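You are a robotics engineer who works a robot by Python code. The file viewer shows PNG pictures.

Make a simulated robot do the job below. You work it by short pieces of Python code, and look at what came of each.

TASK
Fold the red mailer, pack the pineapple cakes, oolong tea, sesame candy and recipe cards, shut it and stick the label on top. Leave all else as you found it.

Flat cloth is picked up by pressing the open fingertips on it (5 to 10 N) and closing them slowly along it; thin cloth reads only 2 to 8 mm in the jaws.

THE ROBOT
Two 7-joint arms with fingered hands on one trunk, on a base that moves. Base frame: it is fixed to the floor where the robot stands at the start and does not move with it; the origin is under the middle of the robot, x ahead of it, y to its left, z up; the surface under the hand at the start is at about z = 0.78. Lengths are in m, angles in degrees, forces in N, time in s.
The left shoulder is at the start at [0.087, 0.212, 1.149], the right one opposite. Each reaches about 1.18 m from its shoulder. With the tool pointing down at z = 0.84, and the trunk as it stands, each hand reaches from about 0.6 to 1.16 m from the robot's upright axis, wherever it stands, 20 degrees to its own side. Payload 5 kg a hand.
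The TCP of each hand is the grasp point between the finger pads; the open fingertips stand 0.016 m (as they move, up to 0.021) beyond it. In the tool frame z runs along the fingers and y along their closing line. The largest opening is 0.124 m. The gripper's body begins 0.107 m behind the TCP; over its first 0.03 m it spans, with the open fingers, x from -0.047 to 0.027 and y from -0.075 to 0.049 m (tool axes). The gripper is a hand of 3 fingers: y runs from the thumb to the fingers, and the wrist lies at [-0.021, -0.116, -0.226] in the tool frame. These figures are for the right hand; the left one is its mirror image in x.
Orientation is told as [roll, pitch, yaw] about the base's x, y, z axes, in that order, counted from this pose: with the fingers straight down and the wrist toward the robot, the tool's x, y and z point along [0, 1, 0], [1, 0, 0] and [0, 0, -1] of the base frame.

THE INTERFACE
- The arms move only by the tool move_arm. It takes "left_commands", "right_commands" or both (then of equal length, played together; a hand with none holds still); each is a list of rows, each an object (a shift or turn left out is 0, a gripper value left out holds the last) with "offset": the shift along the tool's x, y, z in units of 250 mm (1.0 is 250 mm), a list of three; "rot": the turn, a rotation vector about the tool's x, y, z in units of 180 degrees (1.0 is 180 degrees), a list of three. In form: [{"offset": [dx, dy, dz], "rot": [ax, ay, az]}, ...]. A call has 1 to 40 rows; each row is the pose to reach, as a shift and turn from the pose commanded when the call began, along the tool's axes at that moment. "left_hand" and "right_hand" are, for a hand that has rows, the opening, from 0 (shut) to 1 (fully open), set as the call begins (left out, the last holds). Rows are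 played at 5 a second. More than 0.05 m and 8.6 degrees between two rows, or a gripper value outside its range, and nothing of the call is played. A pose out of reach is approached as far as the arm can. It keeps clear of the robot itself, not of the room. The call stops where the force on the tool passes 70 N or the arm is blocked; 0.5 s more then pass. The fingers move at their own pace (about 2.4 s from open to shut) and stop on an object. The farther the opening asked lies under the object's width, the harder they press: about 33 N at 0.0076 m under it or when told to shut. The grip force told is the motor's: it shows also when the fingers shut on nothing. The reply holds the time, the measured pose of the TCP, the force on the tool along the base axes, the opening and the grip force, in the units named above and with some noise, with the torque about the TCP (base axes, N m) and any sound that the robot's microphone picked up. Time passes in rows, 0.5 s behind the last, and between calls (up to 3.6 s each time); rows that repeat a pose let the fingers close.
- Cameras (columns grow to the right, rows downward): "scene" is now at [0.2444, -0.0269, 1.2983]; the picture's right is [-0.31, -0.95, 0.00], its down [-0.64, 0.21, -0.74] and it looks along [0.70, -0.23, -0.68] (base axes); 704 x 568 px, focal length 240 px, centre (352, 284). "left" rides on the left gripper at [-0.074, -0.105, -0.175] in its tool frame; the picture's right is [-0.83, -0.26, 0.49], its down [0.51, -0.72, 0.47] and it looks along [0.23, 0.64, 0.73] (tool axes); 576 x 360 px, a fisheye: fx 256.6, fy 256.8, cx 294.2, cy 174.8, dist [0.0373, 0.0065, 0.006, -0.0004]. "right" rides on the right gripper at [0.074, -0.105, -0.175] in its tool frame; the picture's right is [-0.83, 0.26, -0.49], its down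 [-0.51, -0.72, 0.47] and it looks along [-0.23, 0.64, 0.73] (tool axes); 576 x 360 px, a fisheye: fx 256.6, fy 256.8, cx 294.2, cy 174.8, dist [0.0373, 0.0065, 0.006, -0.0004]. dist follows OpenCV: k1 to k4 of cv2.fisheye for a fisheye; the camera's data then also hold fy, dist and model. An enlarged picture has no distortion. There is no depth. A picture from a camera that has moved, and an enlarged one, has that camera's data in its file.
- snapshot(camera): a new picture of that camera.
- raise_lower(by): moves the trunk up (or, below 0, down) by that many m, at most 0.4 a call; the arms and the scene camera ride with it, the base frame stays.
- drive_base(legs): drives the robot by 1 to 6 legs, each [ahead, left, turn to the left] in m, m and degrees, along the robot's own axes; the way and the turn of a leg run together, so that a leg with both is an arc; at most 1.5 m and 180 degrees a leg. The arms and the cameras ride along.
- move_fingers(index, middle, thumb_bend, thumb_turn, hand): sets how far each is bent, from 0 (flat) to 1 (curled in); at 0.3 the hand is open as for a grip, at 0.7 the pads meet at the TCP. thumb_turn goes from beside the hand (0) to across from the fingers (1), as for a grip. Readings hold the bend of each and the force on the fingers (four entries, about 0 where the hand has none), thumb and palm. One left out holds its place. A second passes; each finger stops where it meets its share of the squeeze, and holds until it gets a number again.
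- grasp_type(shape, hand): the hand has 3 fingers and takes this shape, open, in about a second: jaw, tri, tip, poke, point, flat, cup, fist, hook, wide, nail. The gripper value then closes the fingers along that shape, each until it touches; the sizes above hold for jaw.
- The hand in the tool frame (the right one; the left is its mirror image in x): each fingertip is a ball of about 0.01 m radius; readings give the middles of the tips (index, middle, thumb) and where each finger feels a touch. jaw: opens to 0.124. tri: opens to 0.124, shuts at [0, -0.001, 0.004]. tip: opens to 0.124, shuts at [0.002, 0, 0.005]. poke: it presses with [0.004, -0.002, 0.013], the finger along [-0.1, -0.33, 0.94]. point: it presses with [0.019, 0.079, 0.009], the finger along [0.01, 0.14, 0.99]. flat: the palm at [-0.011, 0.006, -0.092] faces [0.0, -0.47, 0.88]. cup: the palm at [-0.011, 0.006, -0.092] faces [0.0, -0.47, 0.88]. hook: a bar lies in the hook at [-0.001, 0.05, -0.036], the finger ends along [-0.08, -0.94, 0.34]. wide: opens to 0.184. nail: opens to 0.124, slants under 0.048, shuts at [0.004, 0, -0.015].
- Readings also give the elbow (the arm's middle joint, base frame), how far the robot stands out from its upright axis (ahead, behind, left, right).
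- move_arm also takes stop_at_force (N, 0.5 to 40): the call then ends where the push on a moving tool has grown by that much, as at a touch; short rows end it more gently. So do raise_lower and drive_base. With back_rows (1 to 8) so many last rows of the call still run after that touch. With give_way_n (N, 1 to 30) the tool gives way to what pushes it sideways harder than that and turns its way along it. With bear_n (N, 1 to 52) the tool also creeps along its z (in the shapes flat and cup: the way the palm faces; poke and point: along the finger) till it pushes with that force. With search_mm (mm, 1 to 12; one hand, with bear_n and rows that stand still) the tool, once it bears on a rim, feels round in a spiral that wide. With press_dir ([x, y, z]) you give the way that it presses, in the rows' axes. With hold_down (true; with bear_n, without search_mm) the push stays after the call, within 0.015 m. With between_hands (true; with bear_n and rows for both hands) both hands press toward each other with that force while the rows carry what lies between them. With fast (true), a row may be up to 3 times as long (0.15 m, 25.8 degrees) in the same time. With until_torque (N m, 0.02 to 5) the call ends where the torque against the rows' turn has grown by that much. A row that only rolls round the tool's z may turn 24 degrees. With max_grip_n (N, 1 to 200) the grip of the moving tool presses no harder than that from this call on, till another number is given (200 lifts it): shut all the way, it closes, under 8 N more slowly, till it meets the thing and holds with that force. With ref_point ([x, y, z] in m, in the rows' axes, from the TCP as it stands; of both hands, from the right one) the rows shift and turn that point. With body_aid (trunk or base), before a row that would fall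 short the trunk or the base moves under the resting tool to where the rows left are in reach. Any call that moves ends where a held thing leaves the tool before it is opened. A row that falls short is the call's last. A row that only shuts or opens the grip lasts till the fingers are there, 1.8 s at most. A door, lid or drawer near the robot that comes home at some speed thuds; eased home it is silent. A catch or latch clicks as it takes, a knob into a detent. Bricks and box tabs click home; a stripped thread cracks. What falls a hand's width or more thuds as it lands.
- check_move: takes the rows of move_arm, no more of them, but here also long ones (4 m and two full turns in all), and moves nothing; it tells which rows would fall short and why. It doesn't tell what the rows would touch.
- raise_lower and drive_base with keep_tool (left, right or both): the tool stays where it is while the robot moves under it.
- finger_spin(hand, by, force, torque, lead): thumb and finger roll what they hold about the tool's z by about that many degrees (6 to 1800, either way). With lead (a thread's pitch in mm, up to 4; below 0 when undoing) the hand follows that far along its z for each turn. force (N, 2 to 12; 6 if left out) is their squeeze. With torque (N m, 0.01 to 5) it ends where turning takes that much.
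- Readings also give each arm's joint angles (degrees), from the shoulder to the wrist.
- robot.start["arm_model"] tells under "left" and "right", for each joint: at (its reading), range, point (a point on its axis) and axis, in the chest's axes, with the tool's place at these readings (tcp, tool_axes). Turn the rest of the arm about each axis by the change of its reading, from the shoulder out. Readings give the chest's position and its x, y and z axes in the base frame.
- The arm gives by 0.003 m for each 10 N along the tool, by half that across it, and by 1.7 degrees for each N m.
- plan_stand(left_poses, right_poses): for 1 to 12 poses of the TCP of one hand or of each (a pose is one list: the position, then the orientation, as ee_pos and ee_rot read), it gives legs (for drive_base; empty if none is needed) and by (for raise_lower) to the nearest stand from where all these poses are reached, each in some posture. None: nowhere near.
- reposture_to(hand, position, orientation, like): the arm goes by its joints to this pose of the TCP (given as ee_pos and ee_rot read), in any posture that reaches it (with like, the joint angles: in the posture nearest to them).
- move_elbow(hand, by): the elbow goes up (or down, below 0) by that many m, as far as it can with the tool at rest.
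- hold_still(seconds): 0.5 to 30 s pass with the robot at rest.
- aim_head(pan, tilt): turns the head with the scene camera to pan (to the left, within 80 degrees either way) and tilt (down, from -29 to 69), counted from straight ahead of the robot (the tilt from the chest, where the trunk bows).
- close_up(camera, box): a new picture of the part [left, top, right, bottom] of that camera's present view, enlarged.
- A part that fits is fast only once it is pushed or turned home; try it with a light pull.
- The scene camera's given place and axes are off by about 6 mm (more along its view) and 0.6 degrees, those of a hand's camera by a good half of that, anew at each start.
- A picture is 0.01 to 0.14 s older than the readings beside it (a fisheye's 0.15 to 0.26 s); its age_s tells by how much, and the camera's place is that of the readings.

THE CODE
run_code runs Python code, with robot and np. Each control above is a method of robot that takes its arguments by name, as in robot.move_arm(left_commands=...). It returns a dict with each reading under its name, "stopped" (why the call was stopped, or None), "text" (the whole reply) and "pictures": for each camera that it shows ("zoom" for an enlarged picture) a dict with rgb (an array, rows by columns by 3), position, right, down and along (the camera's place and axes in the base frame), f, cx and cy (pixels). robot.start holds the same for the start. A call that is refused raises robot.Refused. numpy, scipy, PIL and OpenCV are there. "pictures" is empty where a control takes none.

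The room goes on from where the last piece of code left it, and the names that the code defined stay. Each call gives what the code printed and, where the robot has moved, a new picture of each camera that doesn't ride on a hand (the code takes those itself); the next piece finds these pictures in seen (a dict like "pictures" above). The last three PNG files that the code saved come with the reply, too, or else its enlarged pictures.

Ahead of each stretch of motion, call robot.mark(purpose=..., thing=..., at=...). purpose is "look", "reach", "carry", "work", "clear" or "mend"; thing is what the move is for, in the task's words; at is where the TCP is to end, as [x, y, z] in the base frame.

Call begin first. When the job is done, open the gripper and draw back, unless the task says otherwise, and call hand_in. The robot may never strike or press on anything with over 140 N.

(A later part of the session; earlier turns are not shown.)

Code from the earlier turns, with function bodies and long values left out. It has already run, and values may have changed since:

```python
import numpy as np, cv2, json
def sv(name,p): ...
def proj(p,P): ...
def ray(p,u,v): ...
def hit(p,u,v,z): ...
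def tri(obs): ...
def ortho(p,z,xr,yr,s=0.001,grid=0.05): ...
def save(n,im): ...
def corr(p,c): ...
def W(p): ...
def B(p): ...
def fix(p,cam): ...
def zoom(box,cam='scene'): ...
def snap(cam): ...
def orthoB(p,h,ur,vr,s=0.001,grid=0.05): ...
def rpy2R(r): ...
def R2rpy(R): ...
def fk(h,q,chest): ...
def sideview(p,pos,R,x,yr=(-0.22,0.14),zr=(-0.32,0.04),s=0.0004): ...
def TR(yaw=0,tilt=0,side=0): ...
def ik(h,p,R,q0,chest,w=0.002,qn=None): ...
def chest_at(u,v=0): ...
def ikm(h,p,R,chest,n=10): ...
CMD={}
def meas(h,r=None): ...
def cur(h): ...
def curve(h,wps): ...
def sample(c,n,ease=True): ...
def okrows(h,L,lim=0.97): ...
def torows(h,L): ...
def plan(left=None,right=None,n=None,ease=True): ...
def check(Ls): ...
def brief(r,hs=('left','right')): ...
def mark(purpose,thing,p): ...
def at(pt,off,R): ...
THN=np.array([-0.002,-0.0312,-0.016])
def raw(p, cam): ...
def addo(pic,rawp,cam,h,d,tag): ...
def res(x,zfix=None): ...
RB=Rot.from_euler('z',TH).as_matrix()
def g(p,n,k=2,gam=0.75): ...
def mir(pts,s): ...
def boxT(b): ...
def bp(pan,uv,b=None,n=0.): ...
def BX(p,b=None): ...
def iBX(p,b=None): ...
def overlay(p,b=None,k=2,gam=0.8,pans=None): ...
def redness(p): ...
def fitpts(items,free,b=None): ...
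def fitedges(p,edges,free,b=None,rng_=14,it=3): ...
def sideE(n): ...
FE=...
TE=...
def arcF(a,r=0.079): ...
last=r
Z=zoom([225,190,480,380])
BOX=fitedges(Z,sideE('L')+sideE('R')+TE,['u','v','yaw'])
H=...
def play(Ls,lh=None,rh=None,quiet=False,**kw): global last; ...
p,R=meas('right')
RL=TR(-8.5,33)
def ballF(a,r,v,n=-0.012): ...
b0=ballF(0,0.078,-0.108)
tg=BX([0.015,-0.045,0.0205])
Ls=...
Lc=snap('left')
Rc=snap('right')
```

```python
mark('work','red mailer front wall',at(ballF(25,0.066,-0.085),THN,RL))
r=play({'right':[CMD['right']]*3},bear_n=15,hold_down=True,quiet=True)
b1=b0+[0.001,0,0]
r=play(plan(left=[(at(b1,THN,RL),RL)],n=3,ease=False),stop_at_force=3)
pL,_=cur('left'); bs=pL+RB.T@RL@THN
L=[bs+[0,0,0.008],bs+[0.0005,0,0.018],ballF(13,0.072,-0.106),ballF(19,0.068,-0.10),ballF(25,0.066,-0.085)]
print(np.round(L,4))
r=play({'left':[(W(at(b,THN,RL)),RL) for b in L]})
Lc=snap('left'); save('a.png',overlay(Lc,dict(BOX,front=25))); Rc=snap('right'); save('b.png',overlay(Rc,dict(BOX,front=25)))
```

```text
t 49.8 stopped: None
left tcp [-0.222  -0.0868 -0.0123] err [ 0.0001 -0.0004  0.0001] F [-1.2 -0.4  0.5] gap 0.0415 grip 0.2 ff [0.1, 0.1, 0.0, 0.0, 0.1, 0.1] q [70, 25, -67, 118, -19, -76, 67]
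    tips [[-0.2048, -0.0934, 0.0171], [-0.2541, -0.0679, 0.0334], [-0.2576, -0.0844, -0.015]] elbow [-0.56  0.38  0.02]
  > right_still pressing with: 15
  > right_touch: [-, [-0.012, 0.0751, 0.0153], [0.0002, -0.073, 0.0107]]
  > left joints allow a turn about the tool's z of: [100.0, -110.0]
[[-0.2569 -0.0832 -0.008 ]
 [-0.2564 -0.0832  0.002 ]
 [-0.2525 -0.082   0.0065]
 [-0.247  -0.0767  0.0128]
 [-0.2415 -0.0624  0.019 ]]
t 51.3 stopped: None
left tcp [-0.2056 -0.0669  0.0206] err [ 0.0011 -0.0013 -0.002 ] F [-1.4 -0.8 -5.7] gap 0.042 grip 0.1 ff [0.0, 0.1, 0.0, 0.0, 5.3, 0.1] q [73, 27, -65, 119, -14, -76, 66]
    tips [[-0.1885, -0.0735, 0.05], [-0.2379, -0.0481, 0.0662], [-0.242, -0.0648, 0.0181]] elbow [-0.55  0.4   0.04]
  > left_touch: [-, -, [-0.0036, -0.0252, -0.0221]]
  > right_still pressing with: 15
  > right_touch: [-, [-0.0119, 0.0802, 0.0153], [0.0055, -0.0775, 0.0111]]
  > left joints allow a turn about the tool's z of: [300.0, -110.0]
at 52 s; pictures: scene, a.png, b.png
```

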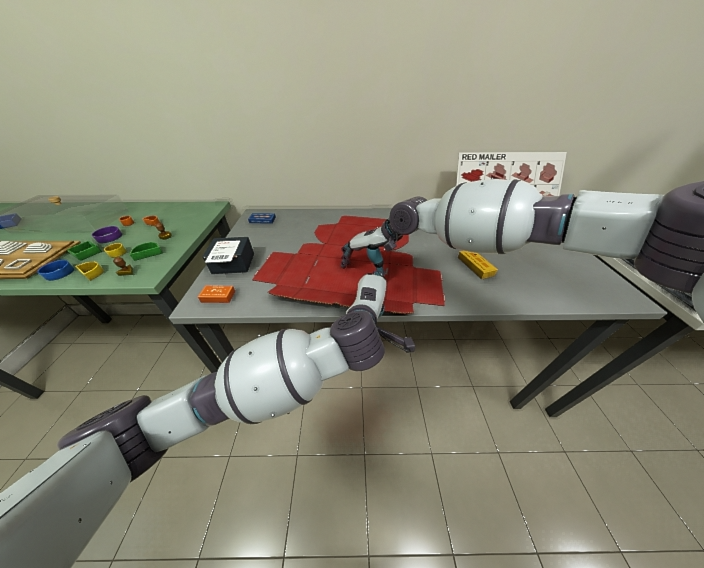

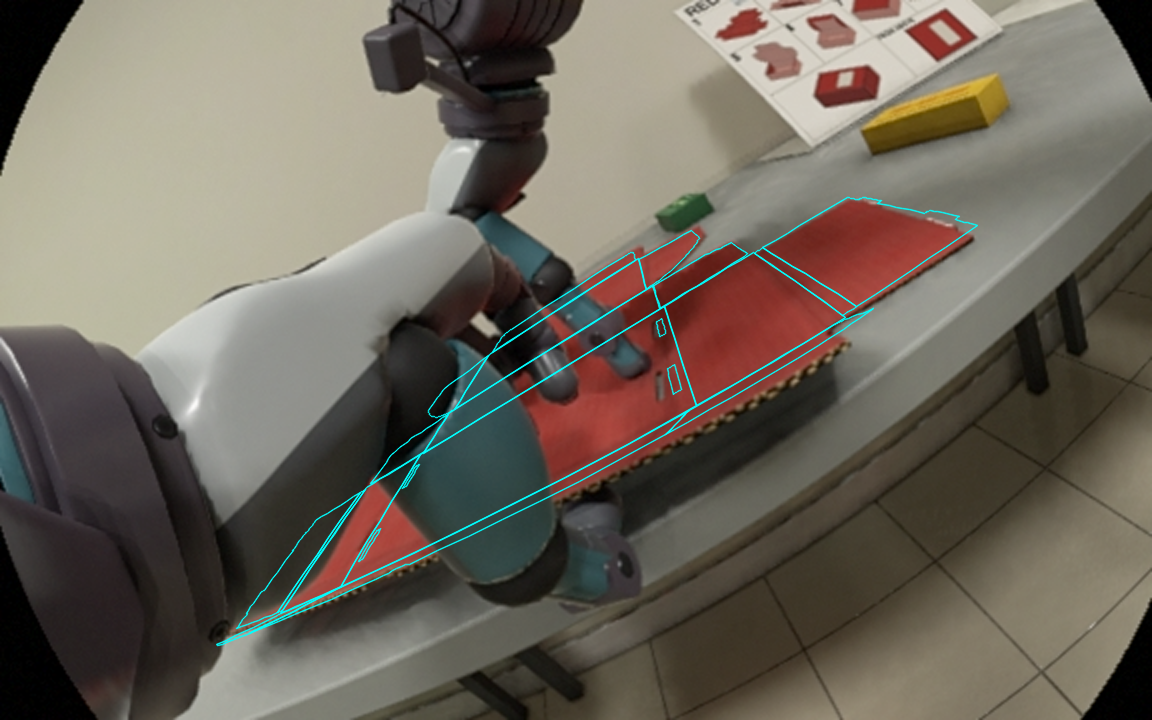

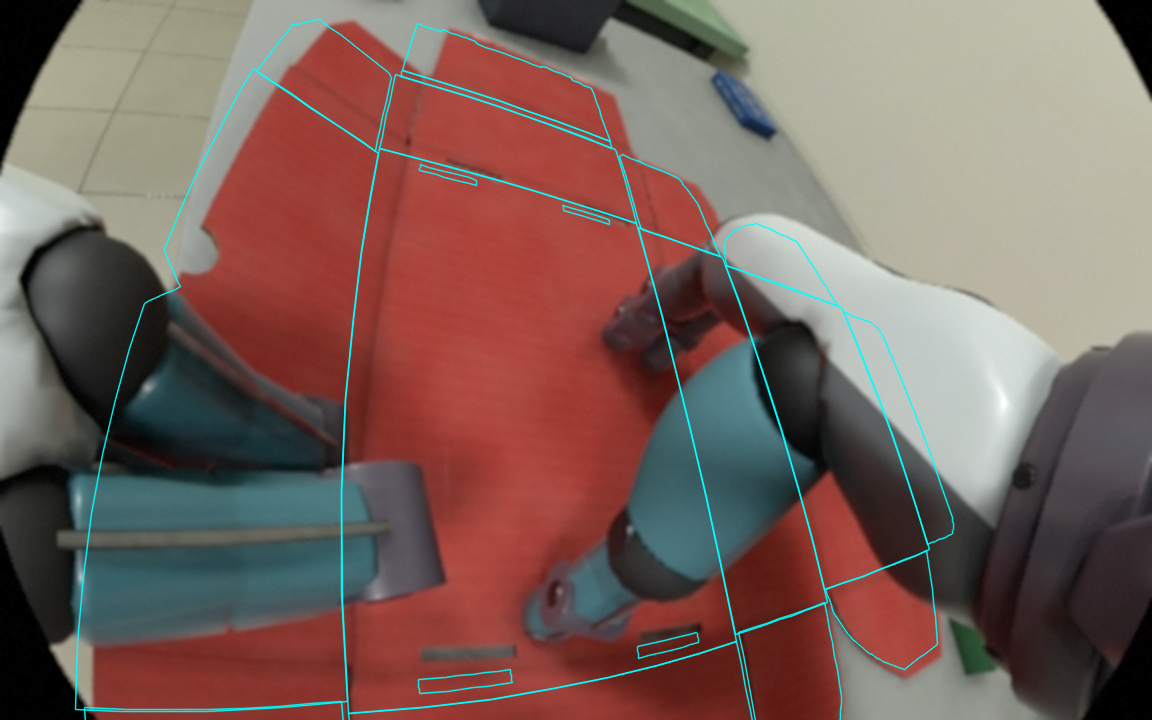

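```python
Z=zoom([240,200,460,340]); 
BOX=fitedges(Z,sideE('L')+sideE('R')+TE,['u','v','yaw'],rng_=22,it=4)
BOX=fitedges(Z,FE,['front'],dict(BOX,front=20.)); fitedges(Rc,FE,['front']); brief(last)
save('a.png',overlay(Z)); save('b.png',overlay(Rc))
```

```text
{'u': -0.0693, 'v': 0.0042, 'yaw': -11.699} 80 of 90 med px 0.23
{'front': 23.7761} 29 of 36 med px 0.19
{'front': 23.1697} 18 of 36 med px 1.14
t 51.3 stopped: None
left tcp [-0.2056 -0.0669  0.0206] err [ 0.0011 -0.0013 -0.002 ] F [-1.4 -0.8 -5.7] gap 0.042 grip 0.1 ff [0.0, 0.1, 0.0, 0.0, 5.3, 0.1] q [73, 27, -65, 119, -14, -76, 66]
    tips [[-0.1885, -0.0735, 0.05], [-0.2379, -0.0481, 0.0662], [-0.242, -0.0648, 0.0181]] elbow [-0.55  0.4   0.04]
right tcp [-0.0676 -0.045   0.016 ] err [0.0001 0.0013 0.0069] F [ 1.5  1.3 16.2] gap 0.113 grip 0.1 ff [0.0, 5.4, 0.0, 0.0, 10.2, 0.0] q [-56, 147, 73, 82, 99, -36, -10]
    tips [[-0.0331, 0.0186, 0.0133], [-0.0088, 0.0082, 0.012], [-0.1084, -0.1003, 0.0126]] elbow [-0.43 -0.45  0.36]
  > left_touch: [-, -, [-0.0036, -0.0252, -0.0221]]
  > right_still pressing with: 15
  > right_touch: [-, [-0.0119, 0.0802, 0.0153], [0.0055, -0.0775, 0.0111]]
  > left joints allow a turn about the tool's z of: [300.0, -110.0]
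at 54 s; pictures: a.png, b.png
```

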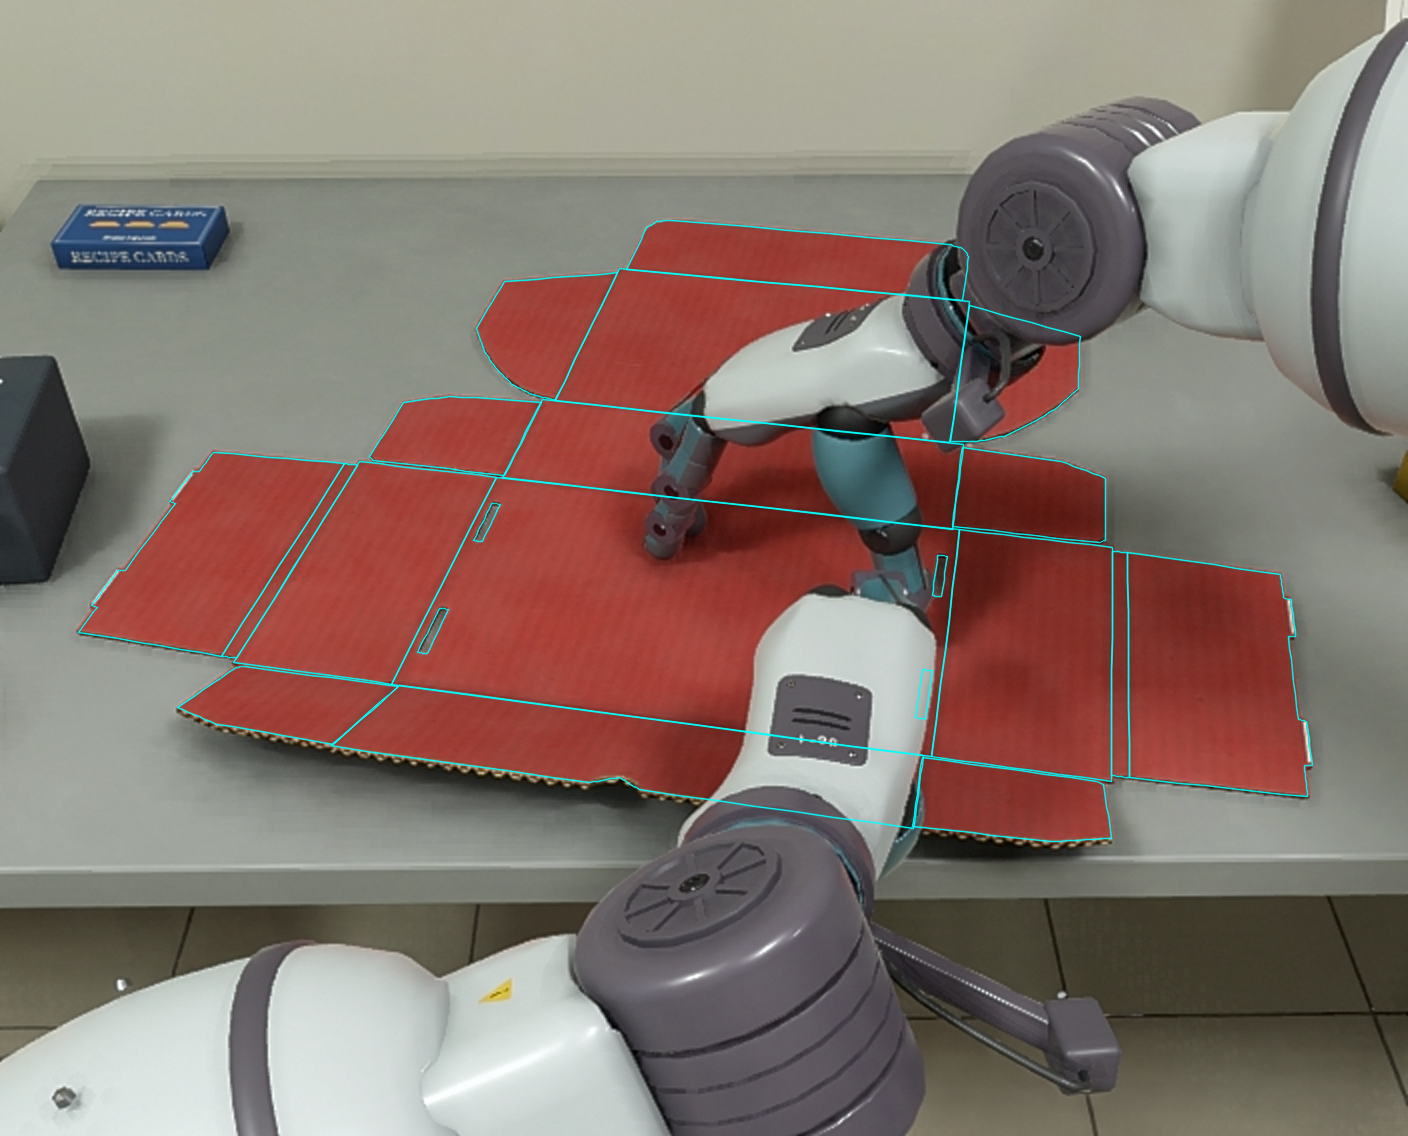

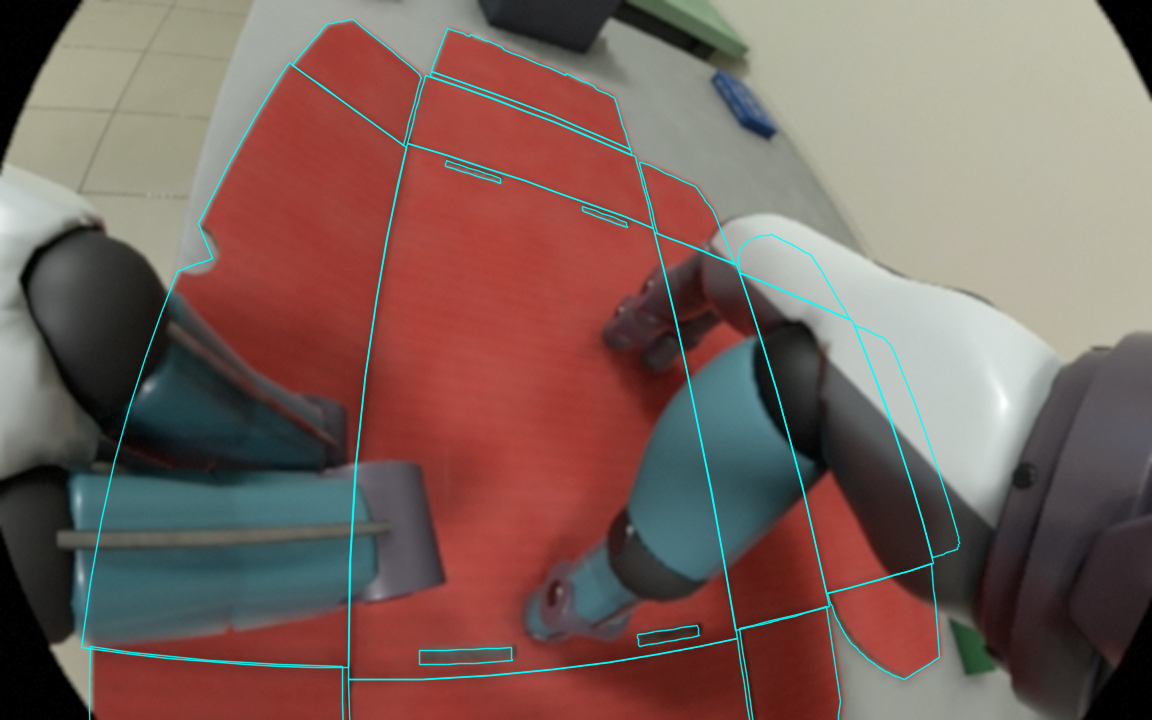

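```python
RL=TR(-11,33)
L=[ballF(a,0.068,v,-0.0125) for a,v in [(26,-0.095),(28,-0.075),(31,-0.045),(34,-0.015),(37,0.015),(41,0.04),(45,0.055),(50,0.06)]]
Ls={'left':[(W(at(b,THN,RL)),RL) for b in L]}
print(check(Ls).split('\n')[0])
mark('work','red mailer front wall',at(L[-1],THN,RL))
r=play({'right':[CMD['right']]*3},bear_n=30,hold_down=True)
r=play(Ls); brief(r,['right'])
Z=zoom([240,200,460,340]); 
BOX=fitedges(Z,sideE('L')+sideE('R')+TE,['u','v','yaw'],rng_=22,it=4)
BOX=fitedges(Z,FE,['front'],dict(BOX,front=48.)); save('a.png',overlay(Z))
```

```text
every row is in reach
t 57.4 stopped: None
right tcp [-0.0678 -0.045   0.017 ] err [-0.0001  0.0014  0.0079] F [-0.8  0.4 28. ] gap 0.1124 grip 0.0 ff [0.0, 13.7, 0.1, 0.0, 14.1, 0.0] q [-57, 147, 73, 82, 99, -35, -10]
    tips [[-0.0335, 0.0188, 0.0146], [-0.014, 0.0045, 0.0144], [-0.1075, -0.1015, 0.0123]] elbow [-0.43 -0.45  0.36]
  > left_mean force: [-0.35, -0.63, -4.16]
  > left_touch: [-, -, [-0.0034, -0.0237, -0.0209]]
  > right_mean force: [-1.43, 0.45, 25.07]
  > right_still pressing with: 30
  > right_touch: [-, [-0.0111, 0.0736, 0.0147], [0.003, -0.0782, 0.0108]]
  > right joints allow a turn about the tool's z of: [40.0, 0.0]
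t 59.5 stopped: None
left tcp [-0.1622  0.0846  0.0504] err [-0.0018 -0.0022  0.0008] F [-3.1 -1.2 -2.8] gap 0.0414 grip 0.1 ff [0.1, 0.0, 0.0, 0.1, 4.7, 0.0] q [74, 45, -58, 122, -1, -60, 64]
    tips [[-0.1455, 0.0773, 0.0799], [-0.1938, 0.1047, 0.0958], [-0.1978, 0.0895, 0.0461]] elbow [-0.59  0.53  0.11]
  > left_touch: [-, -, [-0.003, -0.0238, -0.0165]]
  > right_still pressing with: 30
  > right_touch: [-, [-0.0112, 0.0738, 0.0164], [0.0044, -0.0792, 0.0116]]
  > left joints allow a turn about the tool's z of: [70.0, -120.0]
t 59.5 stopped: None
right tcp [-0.0674 -0.0449  0.0172] err [ 0.0001 -0.0001  0.0137] F [-0.7  0.9 29.2] gap 0.112 grip 0.1 ff [0.1, 14.9, 0.0, 0.0, 14.1, 0.0] q [-58, 147, 75, 82, 98, -36, -10]
    tips [[-0.0331, 0.0189, 0.015], [-0.0137, 0.0046, 0.0147], [-0.107, -0.1021, 0.0125]] elbow [-0.43 -0.45  0.35]
  > left_touch: [-, -, [-0.003, -0.0238, -0.0165]]
  > right_still pressing with: 30
  > right_touch: [-, [-0.0112, 0.0738, 0.0164], [0.0044, -0.0792, 0.0116]]
  > left joints allow a turn about the tool's z of: [70.0, -120.0]
{'u': -0.0691, 'v': 0.0043, 'yaw': -11.6828} 80 of 90 med px 0.22
{'front': 49.2777} 17 of 36 med px 1.05
at 60 s; pictures: scene, a.png
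```

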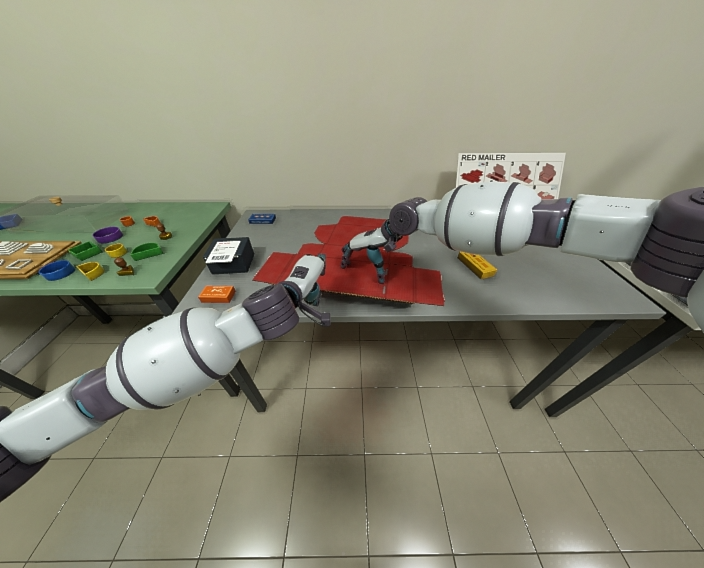

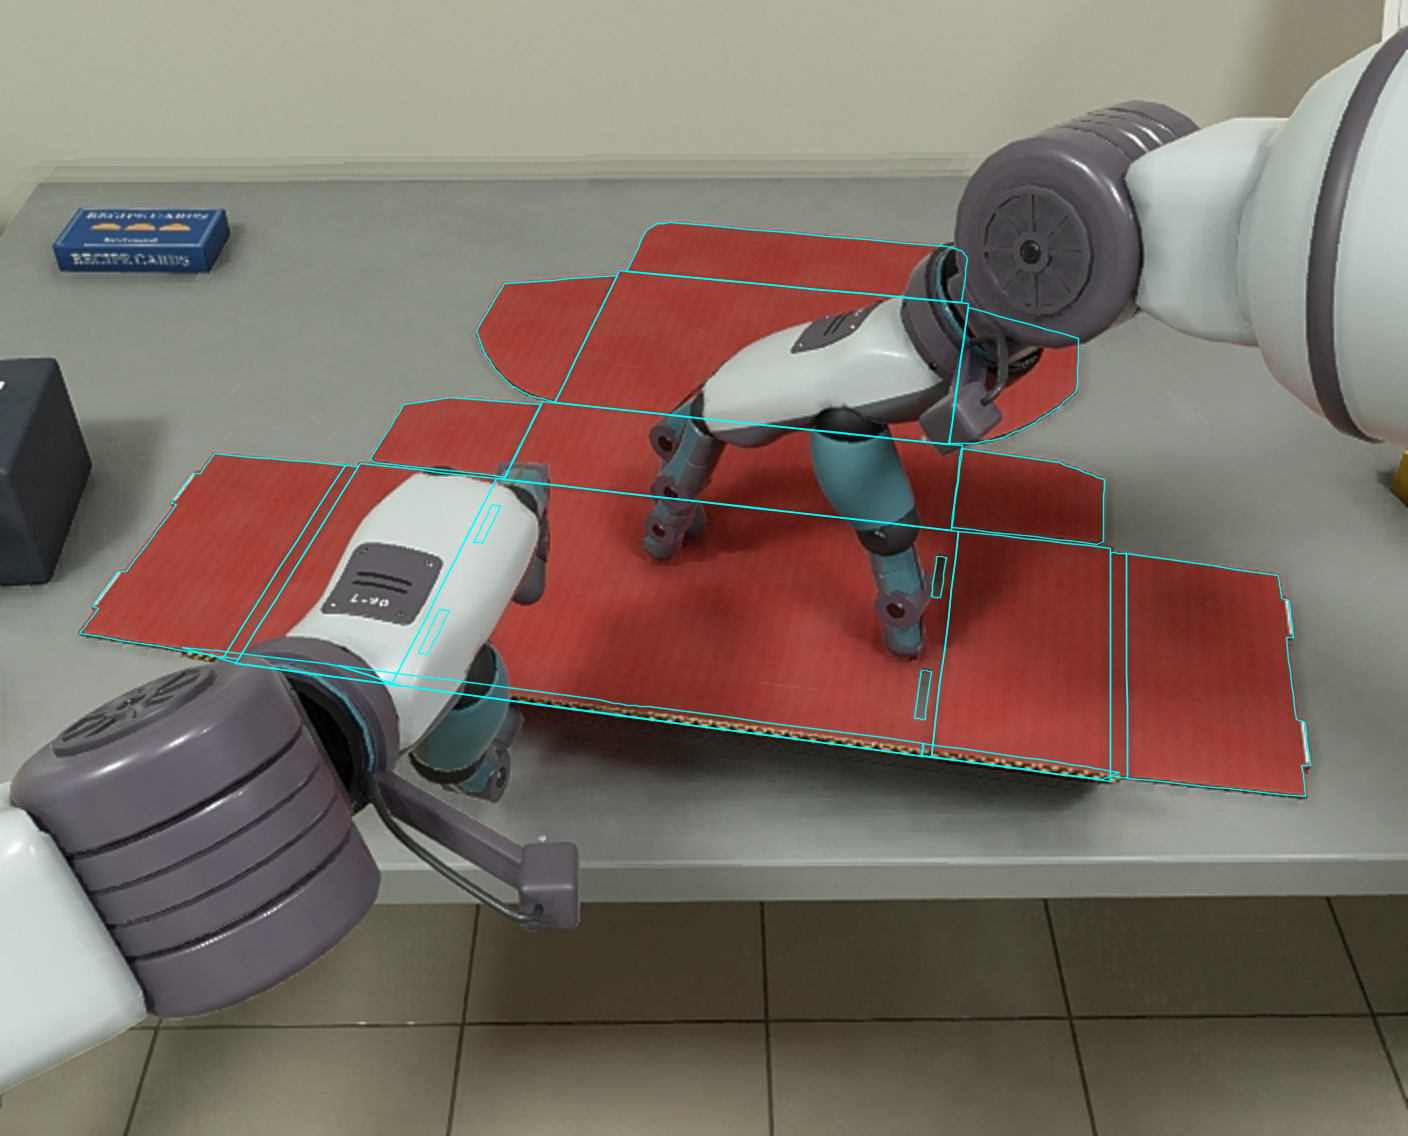

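```python
L=[ballF(a,0.068,0.06,-0.0125) for a in (56,66,77,88,98,105,108)]
Ls={'left':[(W(at(b,THN,RL)),RL) for b in L]}
mark('work','red mailer front wall',at(L[-1],THN,RL))
r=play(Ls)
Rc1=snap('right')
L=[ballF(a,0.068,0.06,-0.0125) for a in (100,90,80,76)]
r=play({'left':[(W(at(b,THN,RL)),RL) for b in L]})
Z=zoom([240,200,460,340]); 
BOX=fitedges(Z,sideE('L')+sideE('R')+TE,['u','v','yaw'])
Rc=snap('right'); save('a.png',overlay(Z,dict(BOX,front=90))); save('b.png',overlay(Rc,dict(BOX,front=90))); save('c.png',overlay(Rc1,dict(BOX,front=108)))
```

```text
t 61.8 stopped: None
left tcp [-0.1006  0.0719  0.077 ] err [-0.0016 -0.0023  0.0029] F [-2.7  3.2 -0.2] gap 0.0409 grip 0.0 ff [0.0, 0.0, 0.1, 0.0, 4.3, 0.1] q [80, 41, -58, 114, 4, -59, 61]
    tips [[-0.0839, 0.0645, 0.1064], [-0.1322, 0.092, 0.1225], [-0.135, 0.0758, 0.075]] elbow [-0.55  0.5   0.12]
  > left_touch: [-, -, [0.0029, -0.0225, -0.0059]]
  > right_still pressing with: 30
  > right_touch: [-, [-0.0107, 0.0752, 0.0162], [0.0048, -0.0781, 0.0107]]
  > left joints allow a turn about the tool's z of: [60.0, -130.0]
t 63.9 stopped: None
left tcp [-0.1367  0.0803  0.0688] err [-0.0007 -0.0015  0.0003] F [-1.7  0.1  0.4] gap 0.0415 grip 0.1 ff [0.0, 0.0, 0.0, 0.0, 2.0, 0.0] q [77, 44, -58, 119, 2, -61, 63]
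    tips [[-0.1199, 0.0729, 0.0982], [-0.1681, 0.1004, 0.1144], [-0.1724, 0.084, 0.065]] elbow [-0.57  0.52  0.12]
  > left_touch: [-, -, [0.002, -0.0243, -0.0063]]
  > right_still pressing with: 30
  > right_touch: [-, [-0.0111, 0.0744, 0.0151], [0.0052, -0.0777, 0.0103]]
  > left joints allow a turn about the tool's z of: [70.0, -120.0]
{'u': -0.0691, 'v': 0.0042, 'yaw': -11.6632} 71 of 90 med px 0.23
at 65 s; pictures: scene, a.png, b.png, c.png
```

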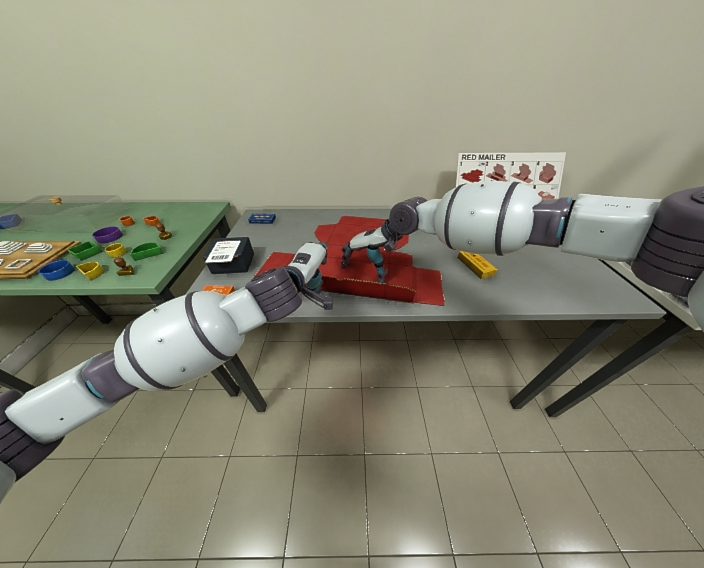

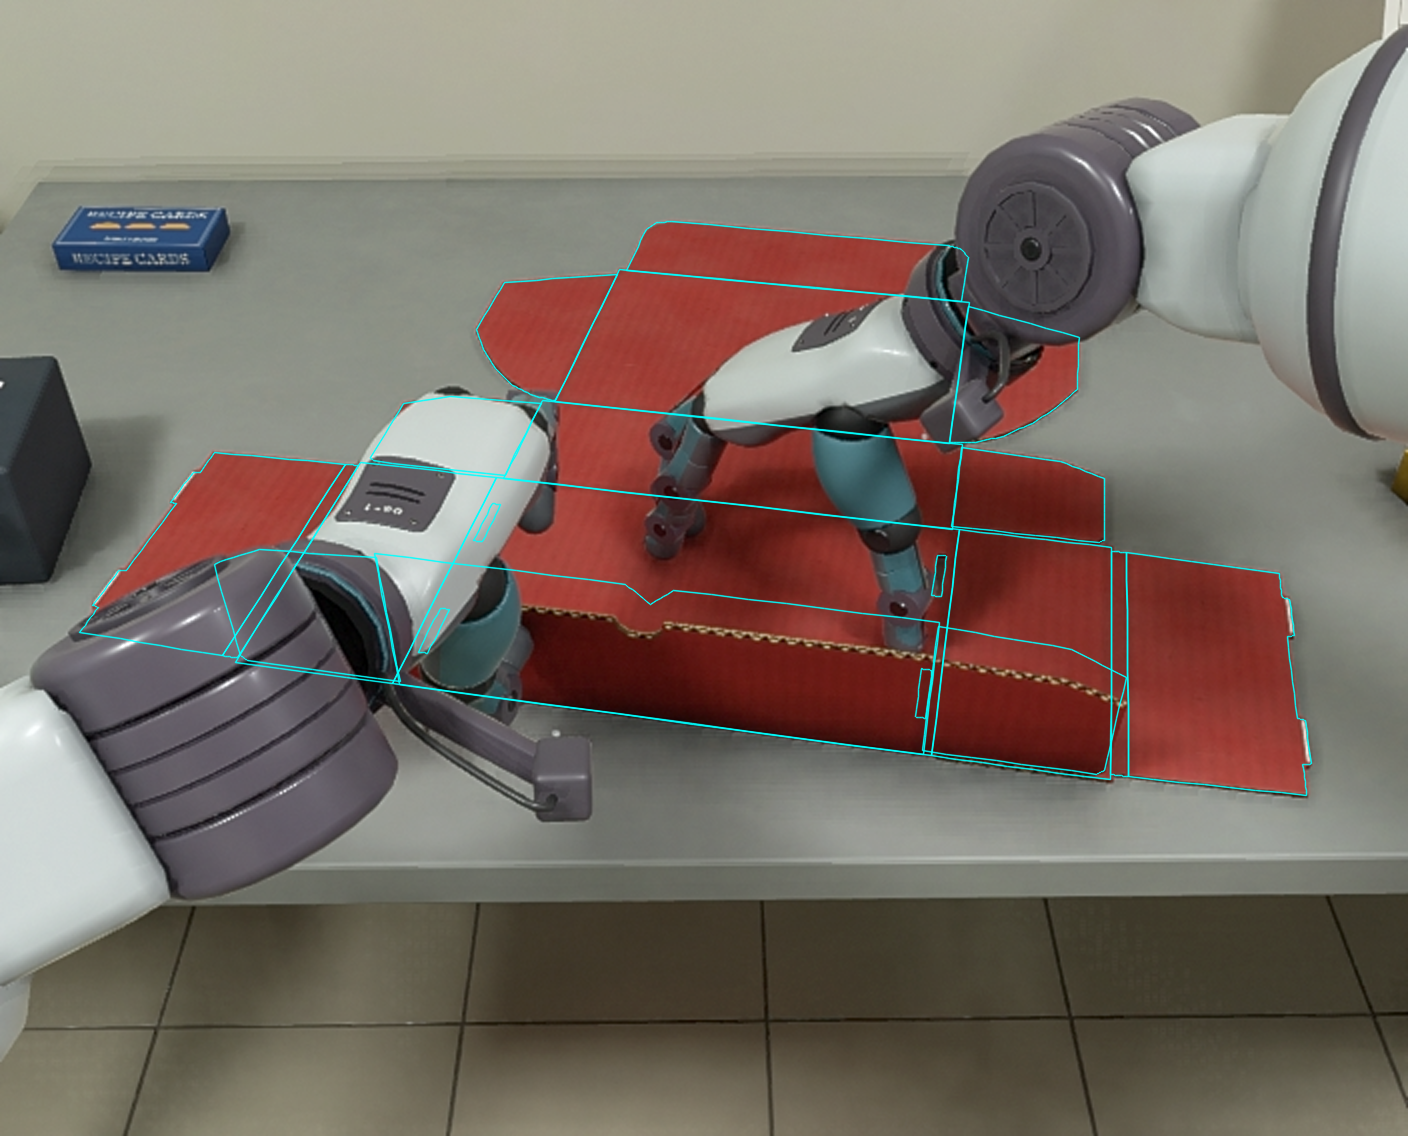

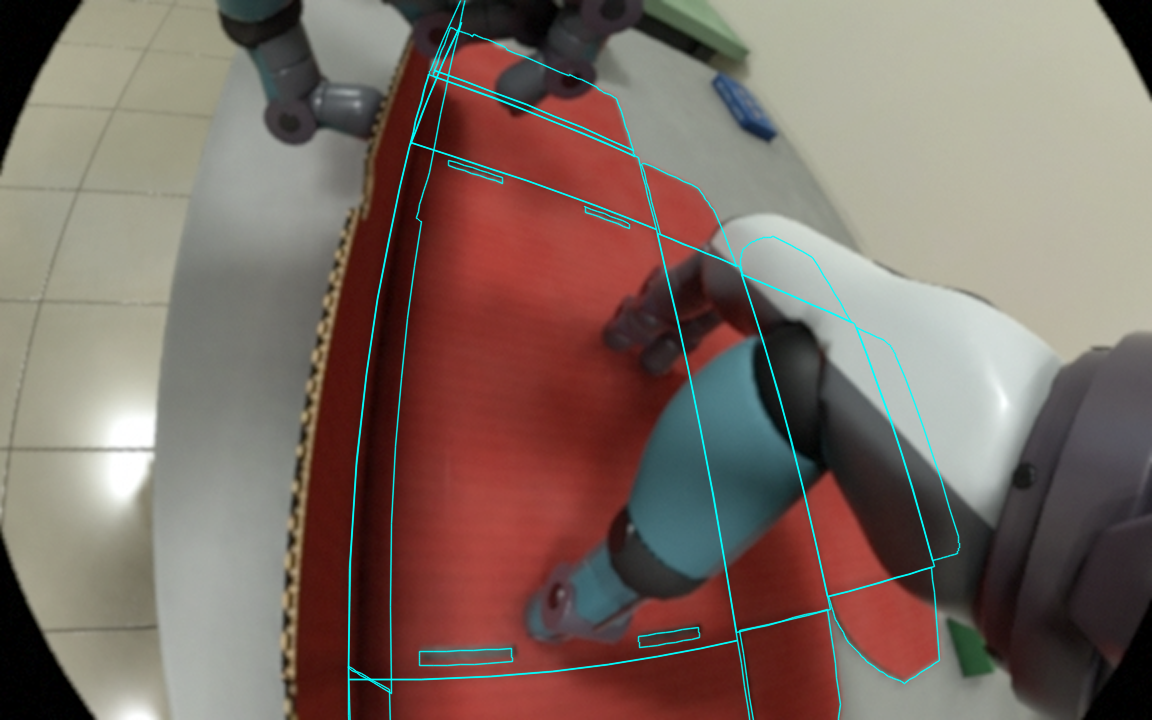

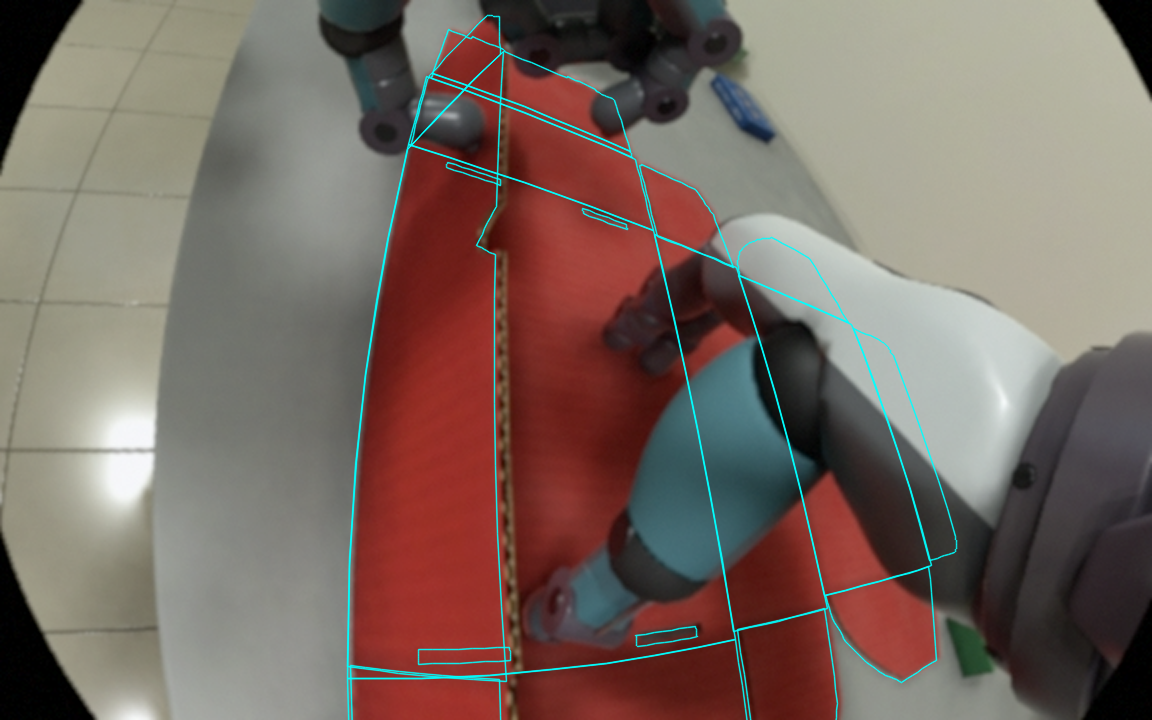

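```python
mark('work','red mailer front wall',at(ballF(50,0.068,0.06,-0.0125),THN,RL))
L=[ballF(a,0.068,0.06,-0.0125) for a in (70,62,55,50)]
r=play({'left':[(W(at(b,THN,RL)),RL) for b in L]})
Rc=snap('right'); b=fitedges(Rc,FE[:2],['front'],dict(BOX,front=55.),rng_=25); save('b.png',overlay(Rc,b))
```

```text
t 66.5 stopped: None
left tcp [-0.1595  0.085   0.0521] err [ 0.0007 -0.0017  0.0025] F [ 1.   0.6 -0.4] gap 0.0421 grip 0.1 ff [0.1, 0.0, 0.0, 0.0, 0.0, 0.1] q [75, 45, -58, 122, -1, -61, 65]
    tips [[-0.1427, 0.0776, 0.0815], [-0.1909, 0.1052, 0.0976], [-0.1954, 0.0893, 0.0486]] elbow [-0.59  0.53  0.11]
  > right_still pressing with: 30
  > right_touch: [-, [-0.0109, 0.0742, 0.0151], [0.0054, -0.078, 0.0111]]
  > left joints allow a turn about the tool's z of: [70.0, -120.0]
{'front': 54.4172} 14 of 18 med px 0.17
at 67 s; pictures: scene, b.png
```

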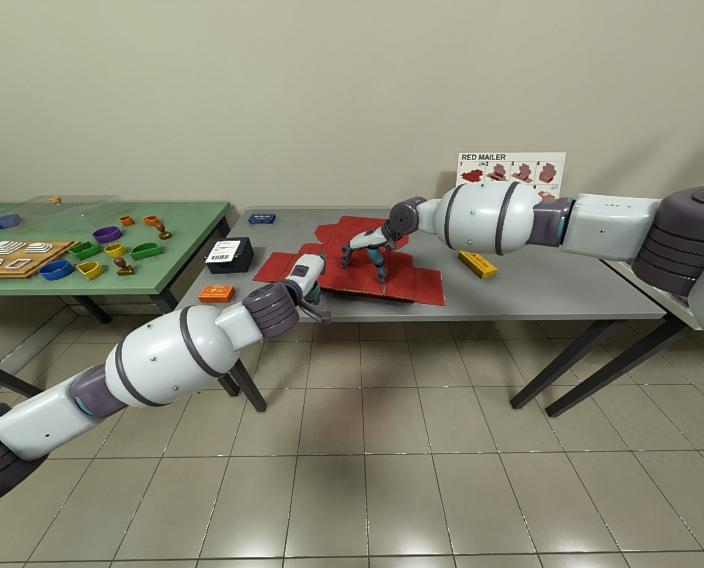

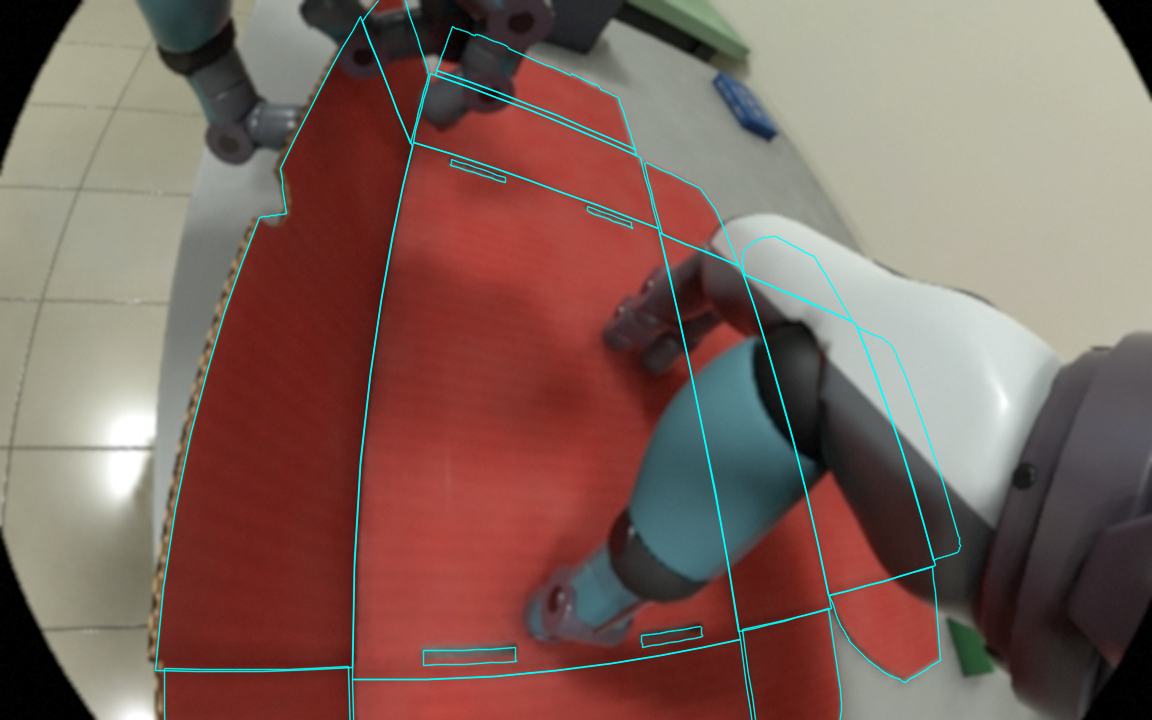

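```python
BOX['front']=54.4
def withCMD(h,pose,fn):
    old=CMD[h]; CMD[h]=pose
    try: return fn()
    finally: CMD[h]=old
def checkwp(h,wps):
    """long rows allowed in check_move"""
    t=robot.check_move(**{h+'_commands':torows(h,[(W(p),R) for p,R in wps])})['text']; return t.split('\n')[0]
FT=np.array([-0.003,0.131,-0.024])
BT=dict(BOX,u=-0.2,v=-0.003,yaw=0.)
pR,RR=cur('right')
for yaw in (72,60):
    Rf=TR(yaw,14)
    wps=[(pR+[0,0,0.06],RR),(at([0.06,-0.225,0.09],FT,Rf),Rf),(at([0.06,-0.225,0.02],FT,Rf),Rf),(at([0.06,-0.12,0.02],FT,Rf),Rf)]+[(at(bp('lid',(0.25,-0.115),dict(BT,back=a),-0.02),FT,Rf),Rf) for a in (30,60,90,120,150,165)]
    print(yaw,checkwp('right',wps))
pL,RL=cur('left')
def Lcorner(b,du=0.,h=0.019): return BX([-0.082+0.0045+du,0.03,h],b),TR(b['yaw']-86.4,1)
wps=[(pL+[-0.02,0.004,0.03],RL),(pL+[-0.01,0,0.08],TR(-30,20)),Lcorner(BOX,0.0,0.11),Lcorner(BOX,0.01),Lcorner(BT),Lcorner(BT,0,0.005),(BX([0,0.03,0.02],BT),TR(-60,1)),(BX([0.03,0.26,0.02],BT),TR(-20,1))]
print(checkwp('left',wps))
```

```text
72 right hand would fall short: row 3, 4 (row 3: joint 1, 2 at its end (1 is at the shoulder); short by 0.022 m and 0.0 degrees; another posture of the arm reaches the last pose; with body_aid the robot looks for a place from which the rows are in reach)
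60 every row is in reach
every row is in reach
at 69 s; pictures: scene
```

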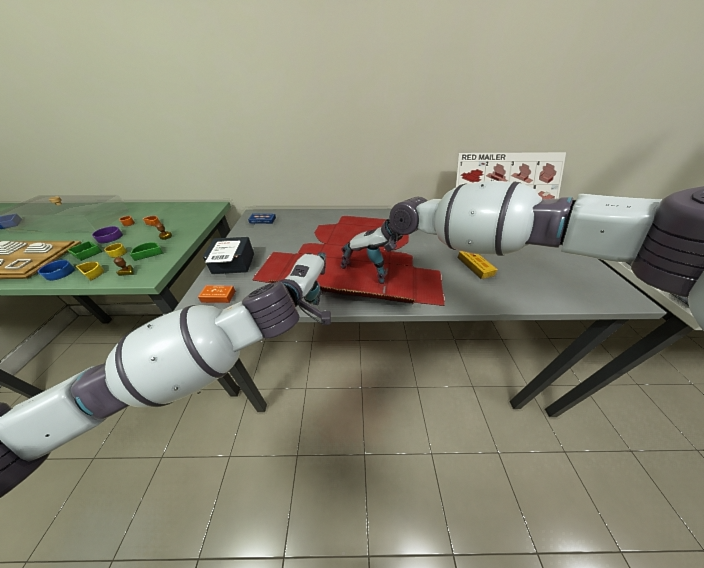

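```python
Rf=TR(65,14)
pre=at([0.075,-0.235,0.10],FT,Rf); print(pre)
Ls=plan(left=[(pL+[-0.016,0.003,0.028],RL),(pL+[-0.012,-0.005,0.075],TR(-35,20)),Lcorner(BOX,0.012,0.12)],
        right=[(pR+[0,0,0.045],RR),(pR+[0.02,-0.14,0.12],TR(60,7)),(pre,Rf)])
print(len(Ls['left']),check(Ls).split('\n')[0])
mark('reach','red mailer front crease',Lcorner(BOX,0.012,0.12)[0])
r=play(Ls)
r=robot.grasp_type(shape='jaw',hand='left'); r=robot.grasp_type(shape='flat',hand='right'); last=r; brief(r); print(r['right_fingertips'],r['right_bend'])
Z=zoom([240,170,520,340]); BOX=fitedges(Z,sideE('L')+sideE('R')+TE,['u','v','yaw']); save('a.png',overlay(Z))
Rc=snap('right'); save('b.png',overlay(Rc))
```

```text
[ 0.02101638 -0.34366965  0.04502113]
13 every row is in reach
t 74.9 stopped: None
left tcp [-0.1267  0.0441  0.119 ] err [ 0.0005 -0.0027 -0.001 ] F [ 0.1 -0.  -0.2] gap 0.0421 grip 0.1 ff [0.0, 0.0, 0.0, 0.1, 0.0, 0.1] q [108, 32, -69, 79, 106, -78, -55]
    tips [[-0.135, 0.0142, 0.1344], [-0.1124, 0.0473, 0.176], [-0.1251, 0.0762, 0.135]] elbow [-0.43  0.43  0.28]
right tcp [ 0.0208 -0.3448  0.0421] err [-0.0003 -0.0011 -0.0029] F [-0.4 -0.2 -0.1] gap 0.1154 grip 0.1 ff [0.1, 0.0, 0.1, 0.0, 0.0, 0.1] q [-66, 140, 89, 45, 140, -62, -78]
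    tips [[0.0426, -0.2769, 0.055], [0.0655, -0.2869, 0.0541], [-0.0092, -0.4077, 0.0225]] elbow [-0.46 -0.5   0.31]
  > left joints allow a turn about the tool's z of: [120.0, -230.0]
  > right joints allow a turn about the tool's z of: [50.0, -10.0]
t 76.9 stopped: None
left tcp [-0.1269  0.0438  0.1186] err [ 0.0004 -0.0029 -0.0014] F [-0.2 -0.   0.5] gap 0.1153 grip 0.0 ff [0.0, 0.1, 0.0, 0.0, 0.0, 0.0] q [108, 32, -69, 79, 106, -78, -55]
    tips [[-0.1444, -0.0253, 0.1162], [-0.1209, -0.0286, 0.1155], [-0.117, 0.1158, 0.1149]] elbow [-0.43  0.44  0.27]
right tcp [ 0.0208 -0.3449  0.0419] err [-0.0002 -0.0012 -0.0031] F [ 0.3 -0.4 -1. ] gap 0.0 grip 0.0 ff [0.0, 0.1, 0.0, 0.0, 0.1, 0.0] q [-66, 140, 89, 45, 140, -62, -78]
    tips [[0.0506, -0.2432, 0.0922], [0.084, -0.2444, 0.0904], [-0.0126, -0.2755, 0.1107]] elbow [-0.46 -0.5   0.31]
[[0.0164, 0.1136, -0.024], [-0.0144, 0.1259, -0.0196], [0.0604, 0.0635, -0.0546]] [0.03, 0.03, 0.33, 0.18]
{'u': -0.0689, 'v': 0.0045, 'yaw': -11.6594} 72 of 90 med px 0.24
at 79 s; pictures: scene, a.png, b.png
```

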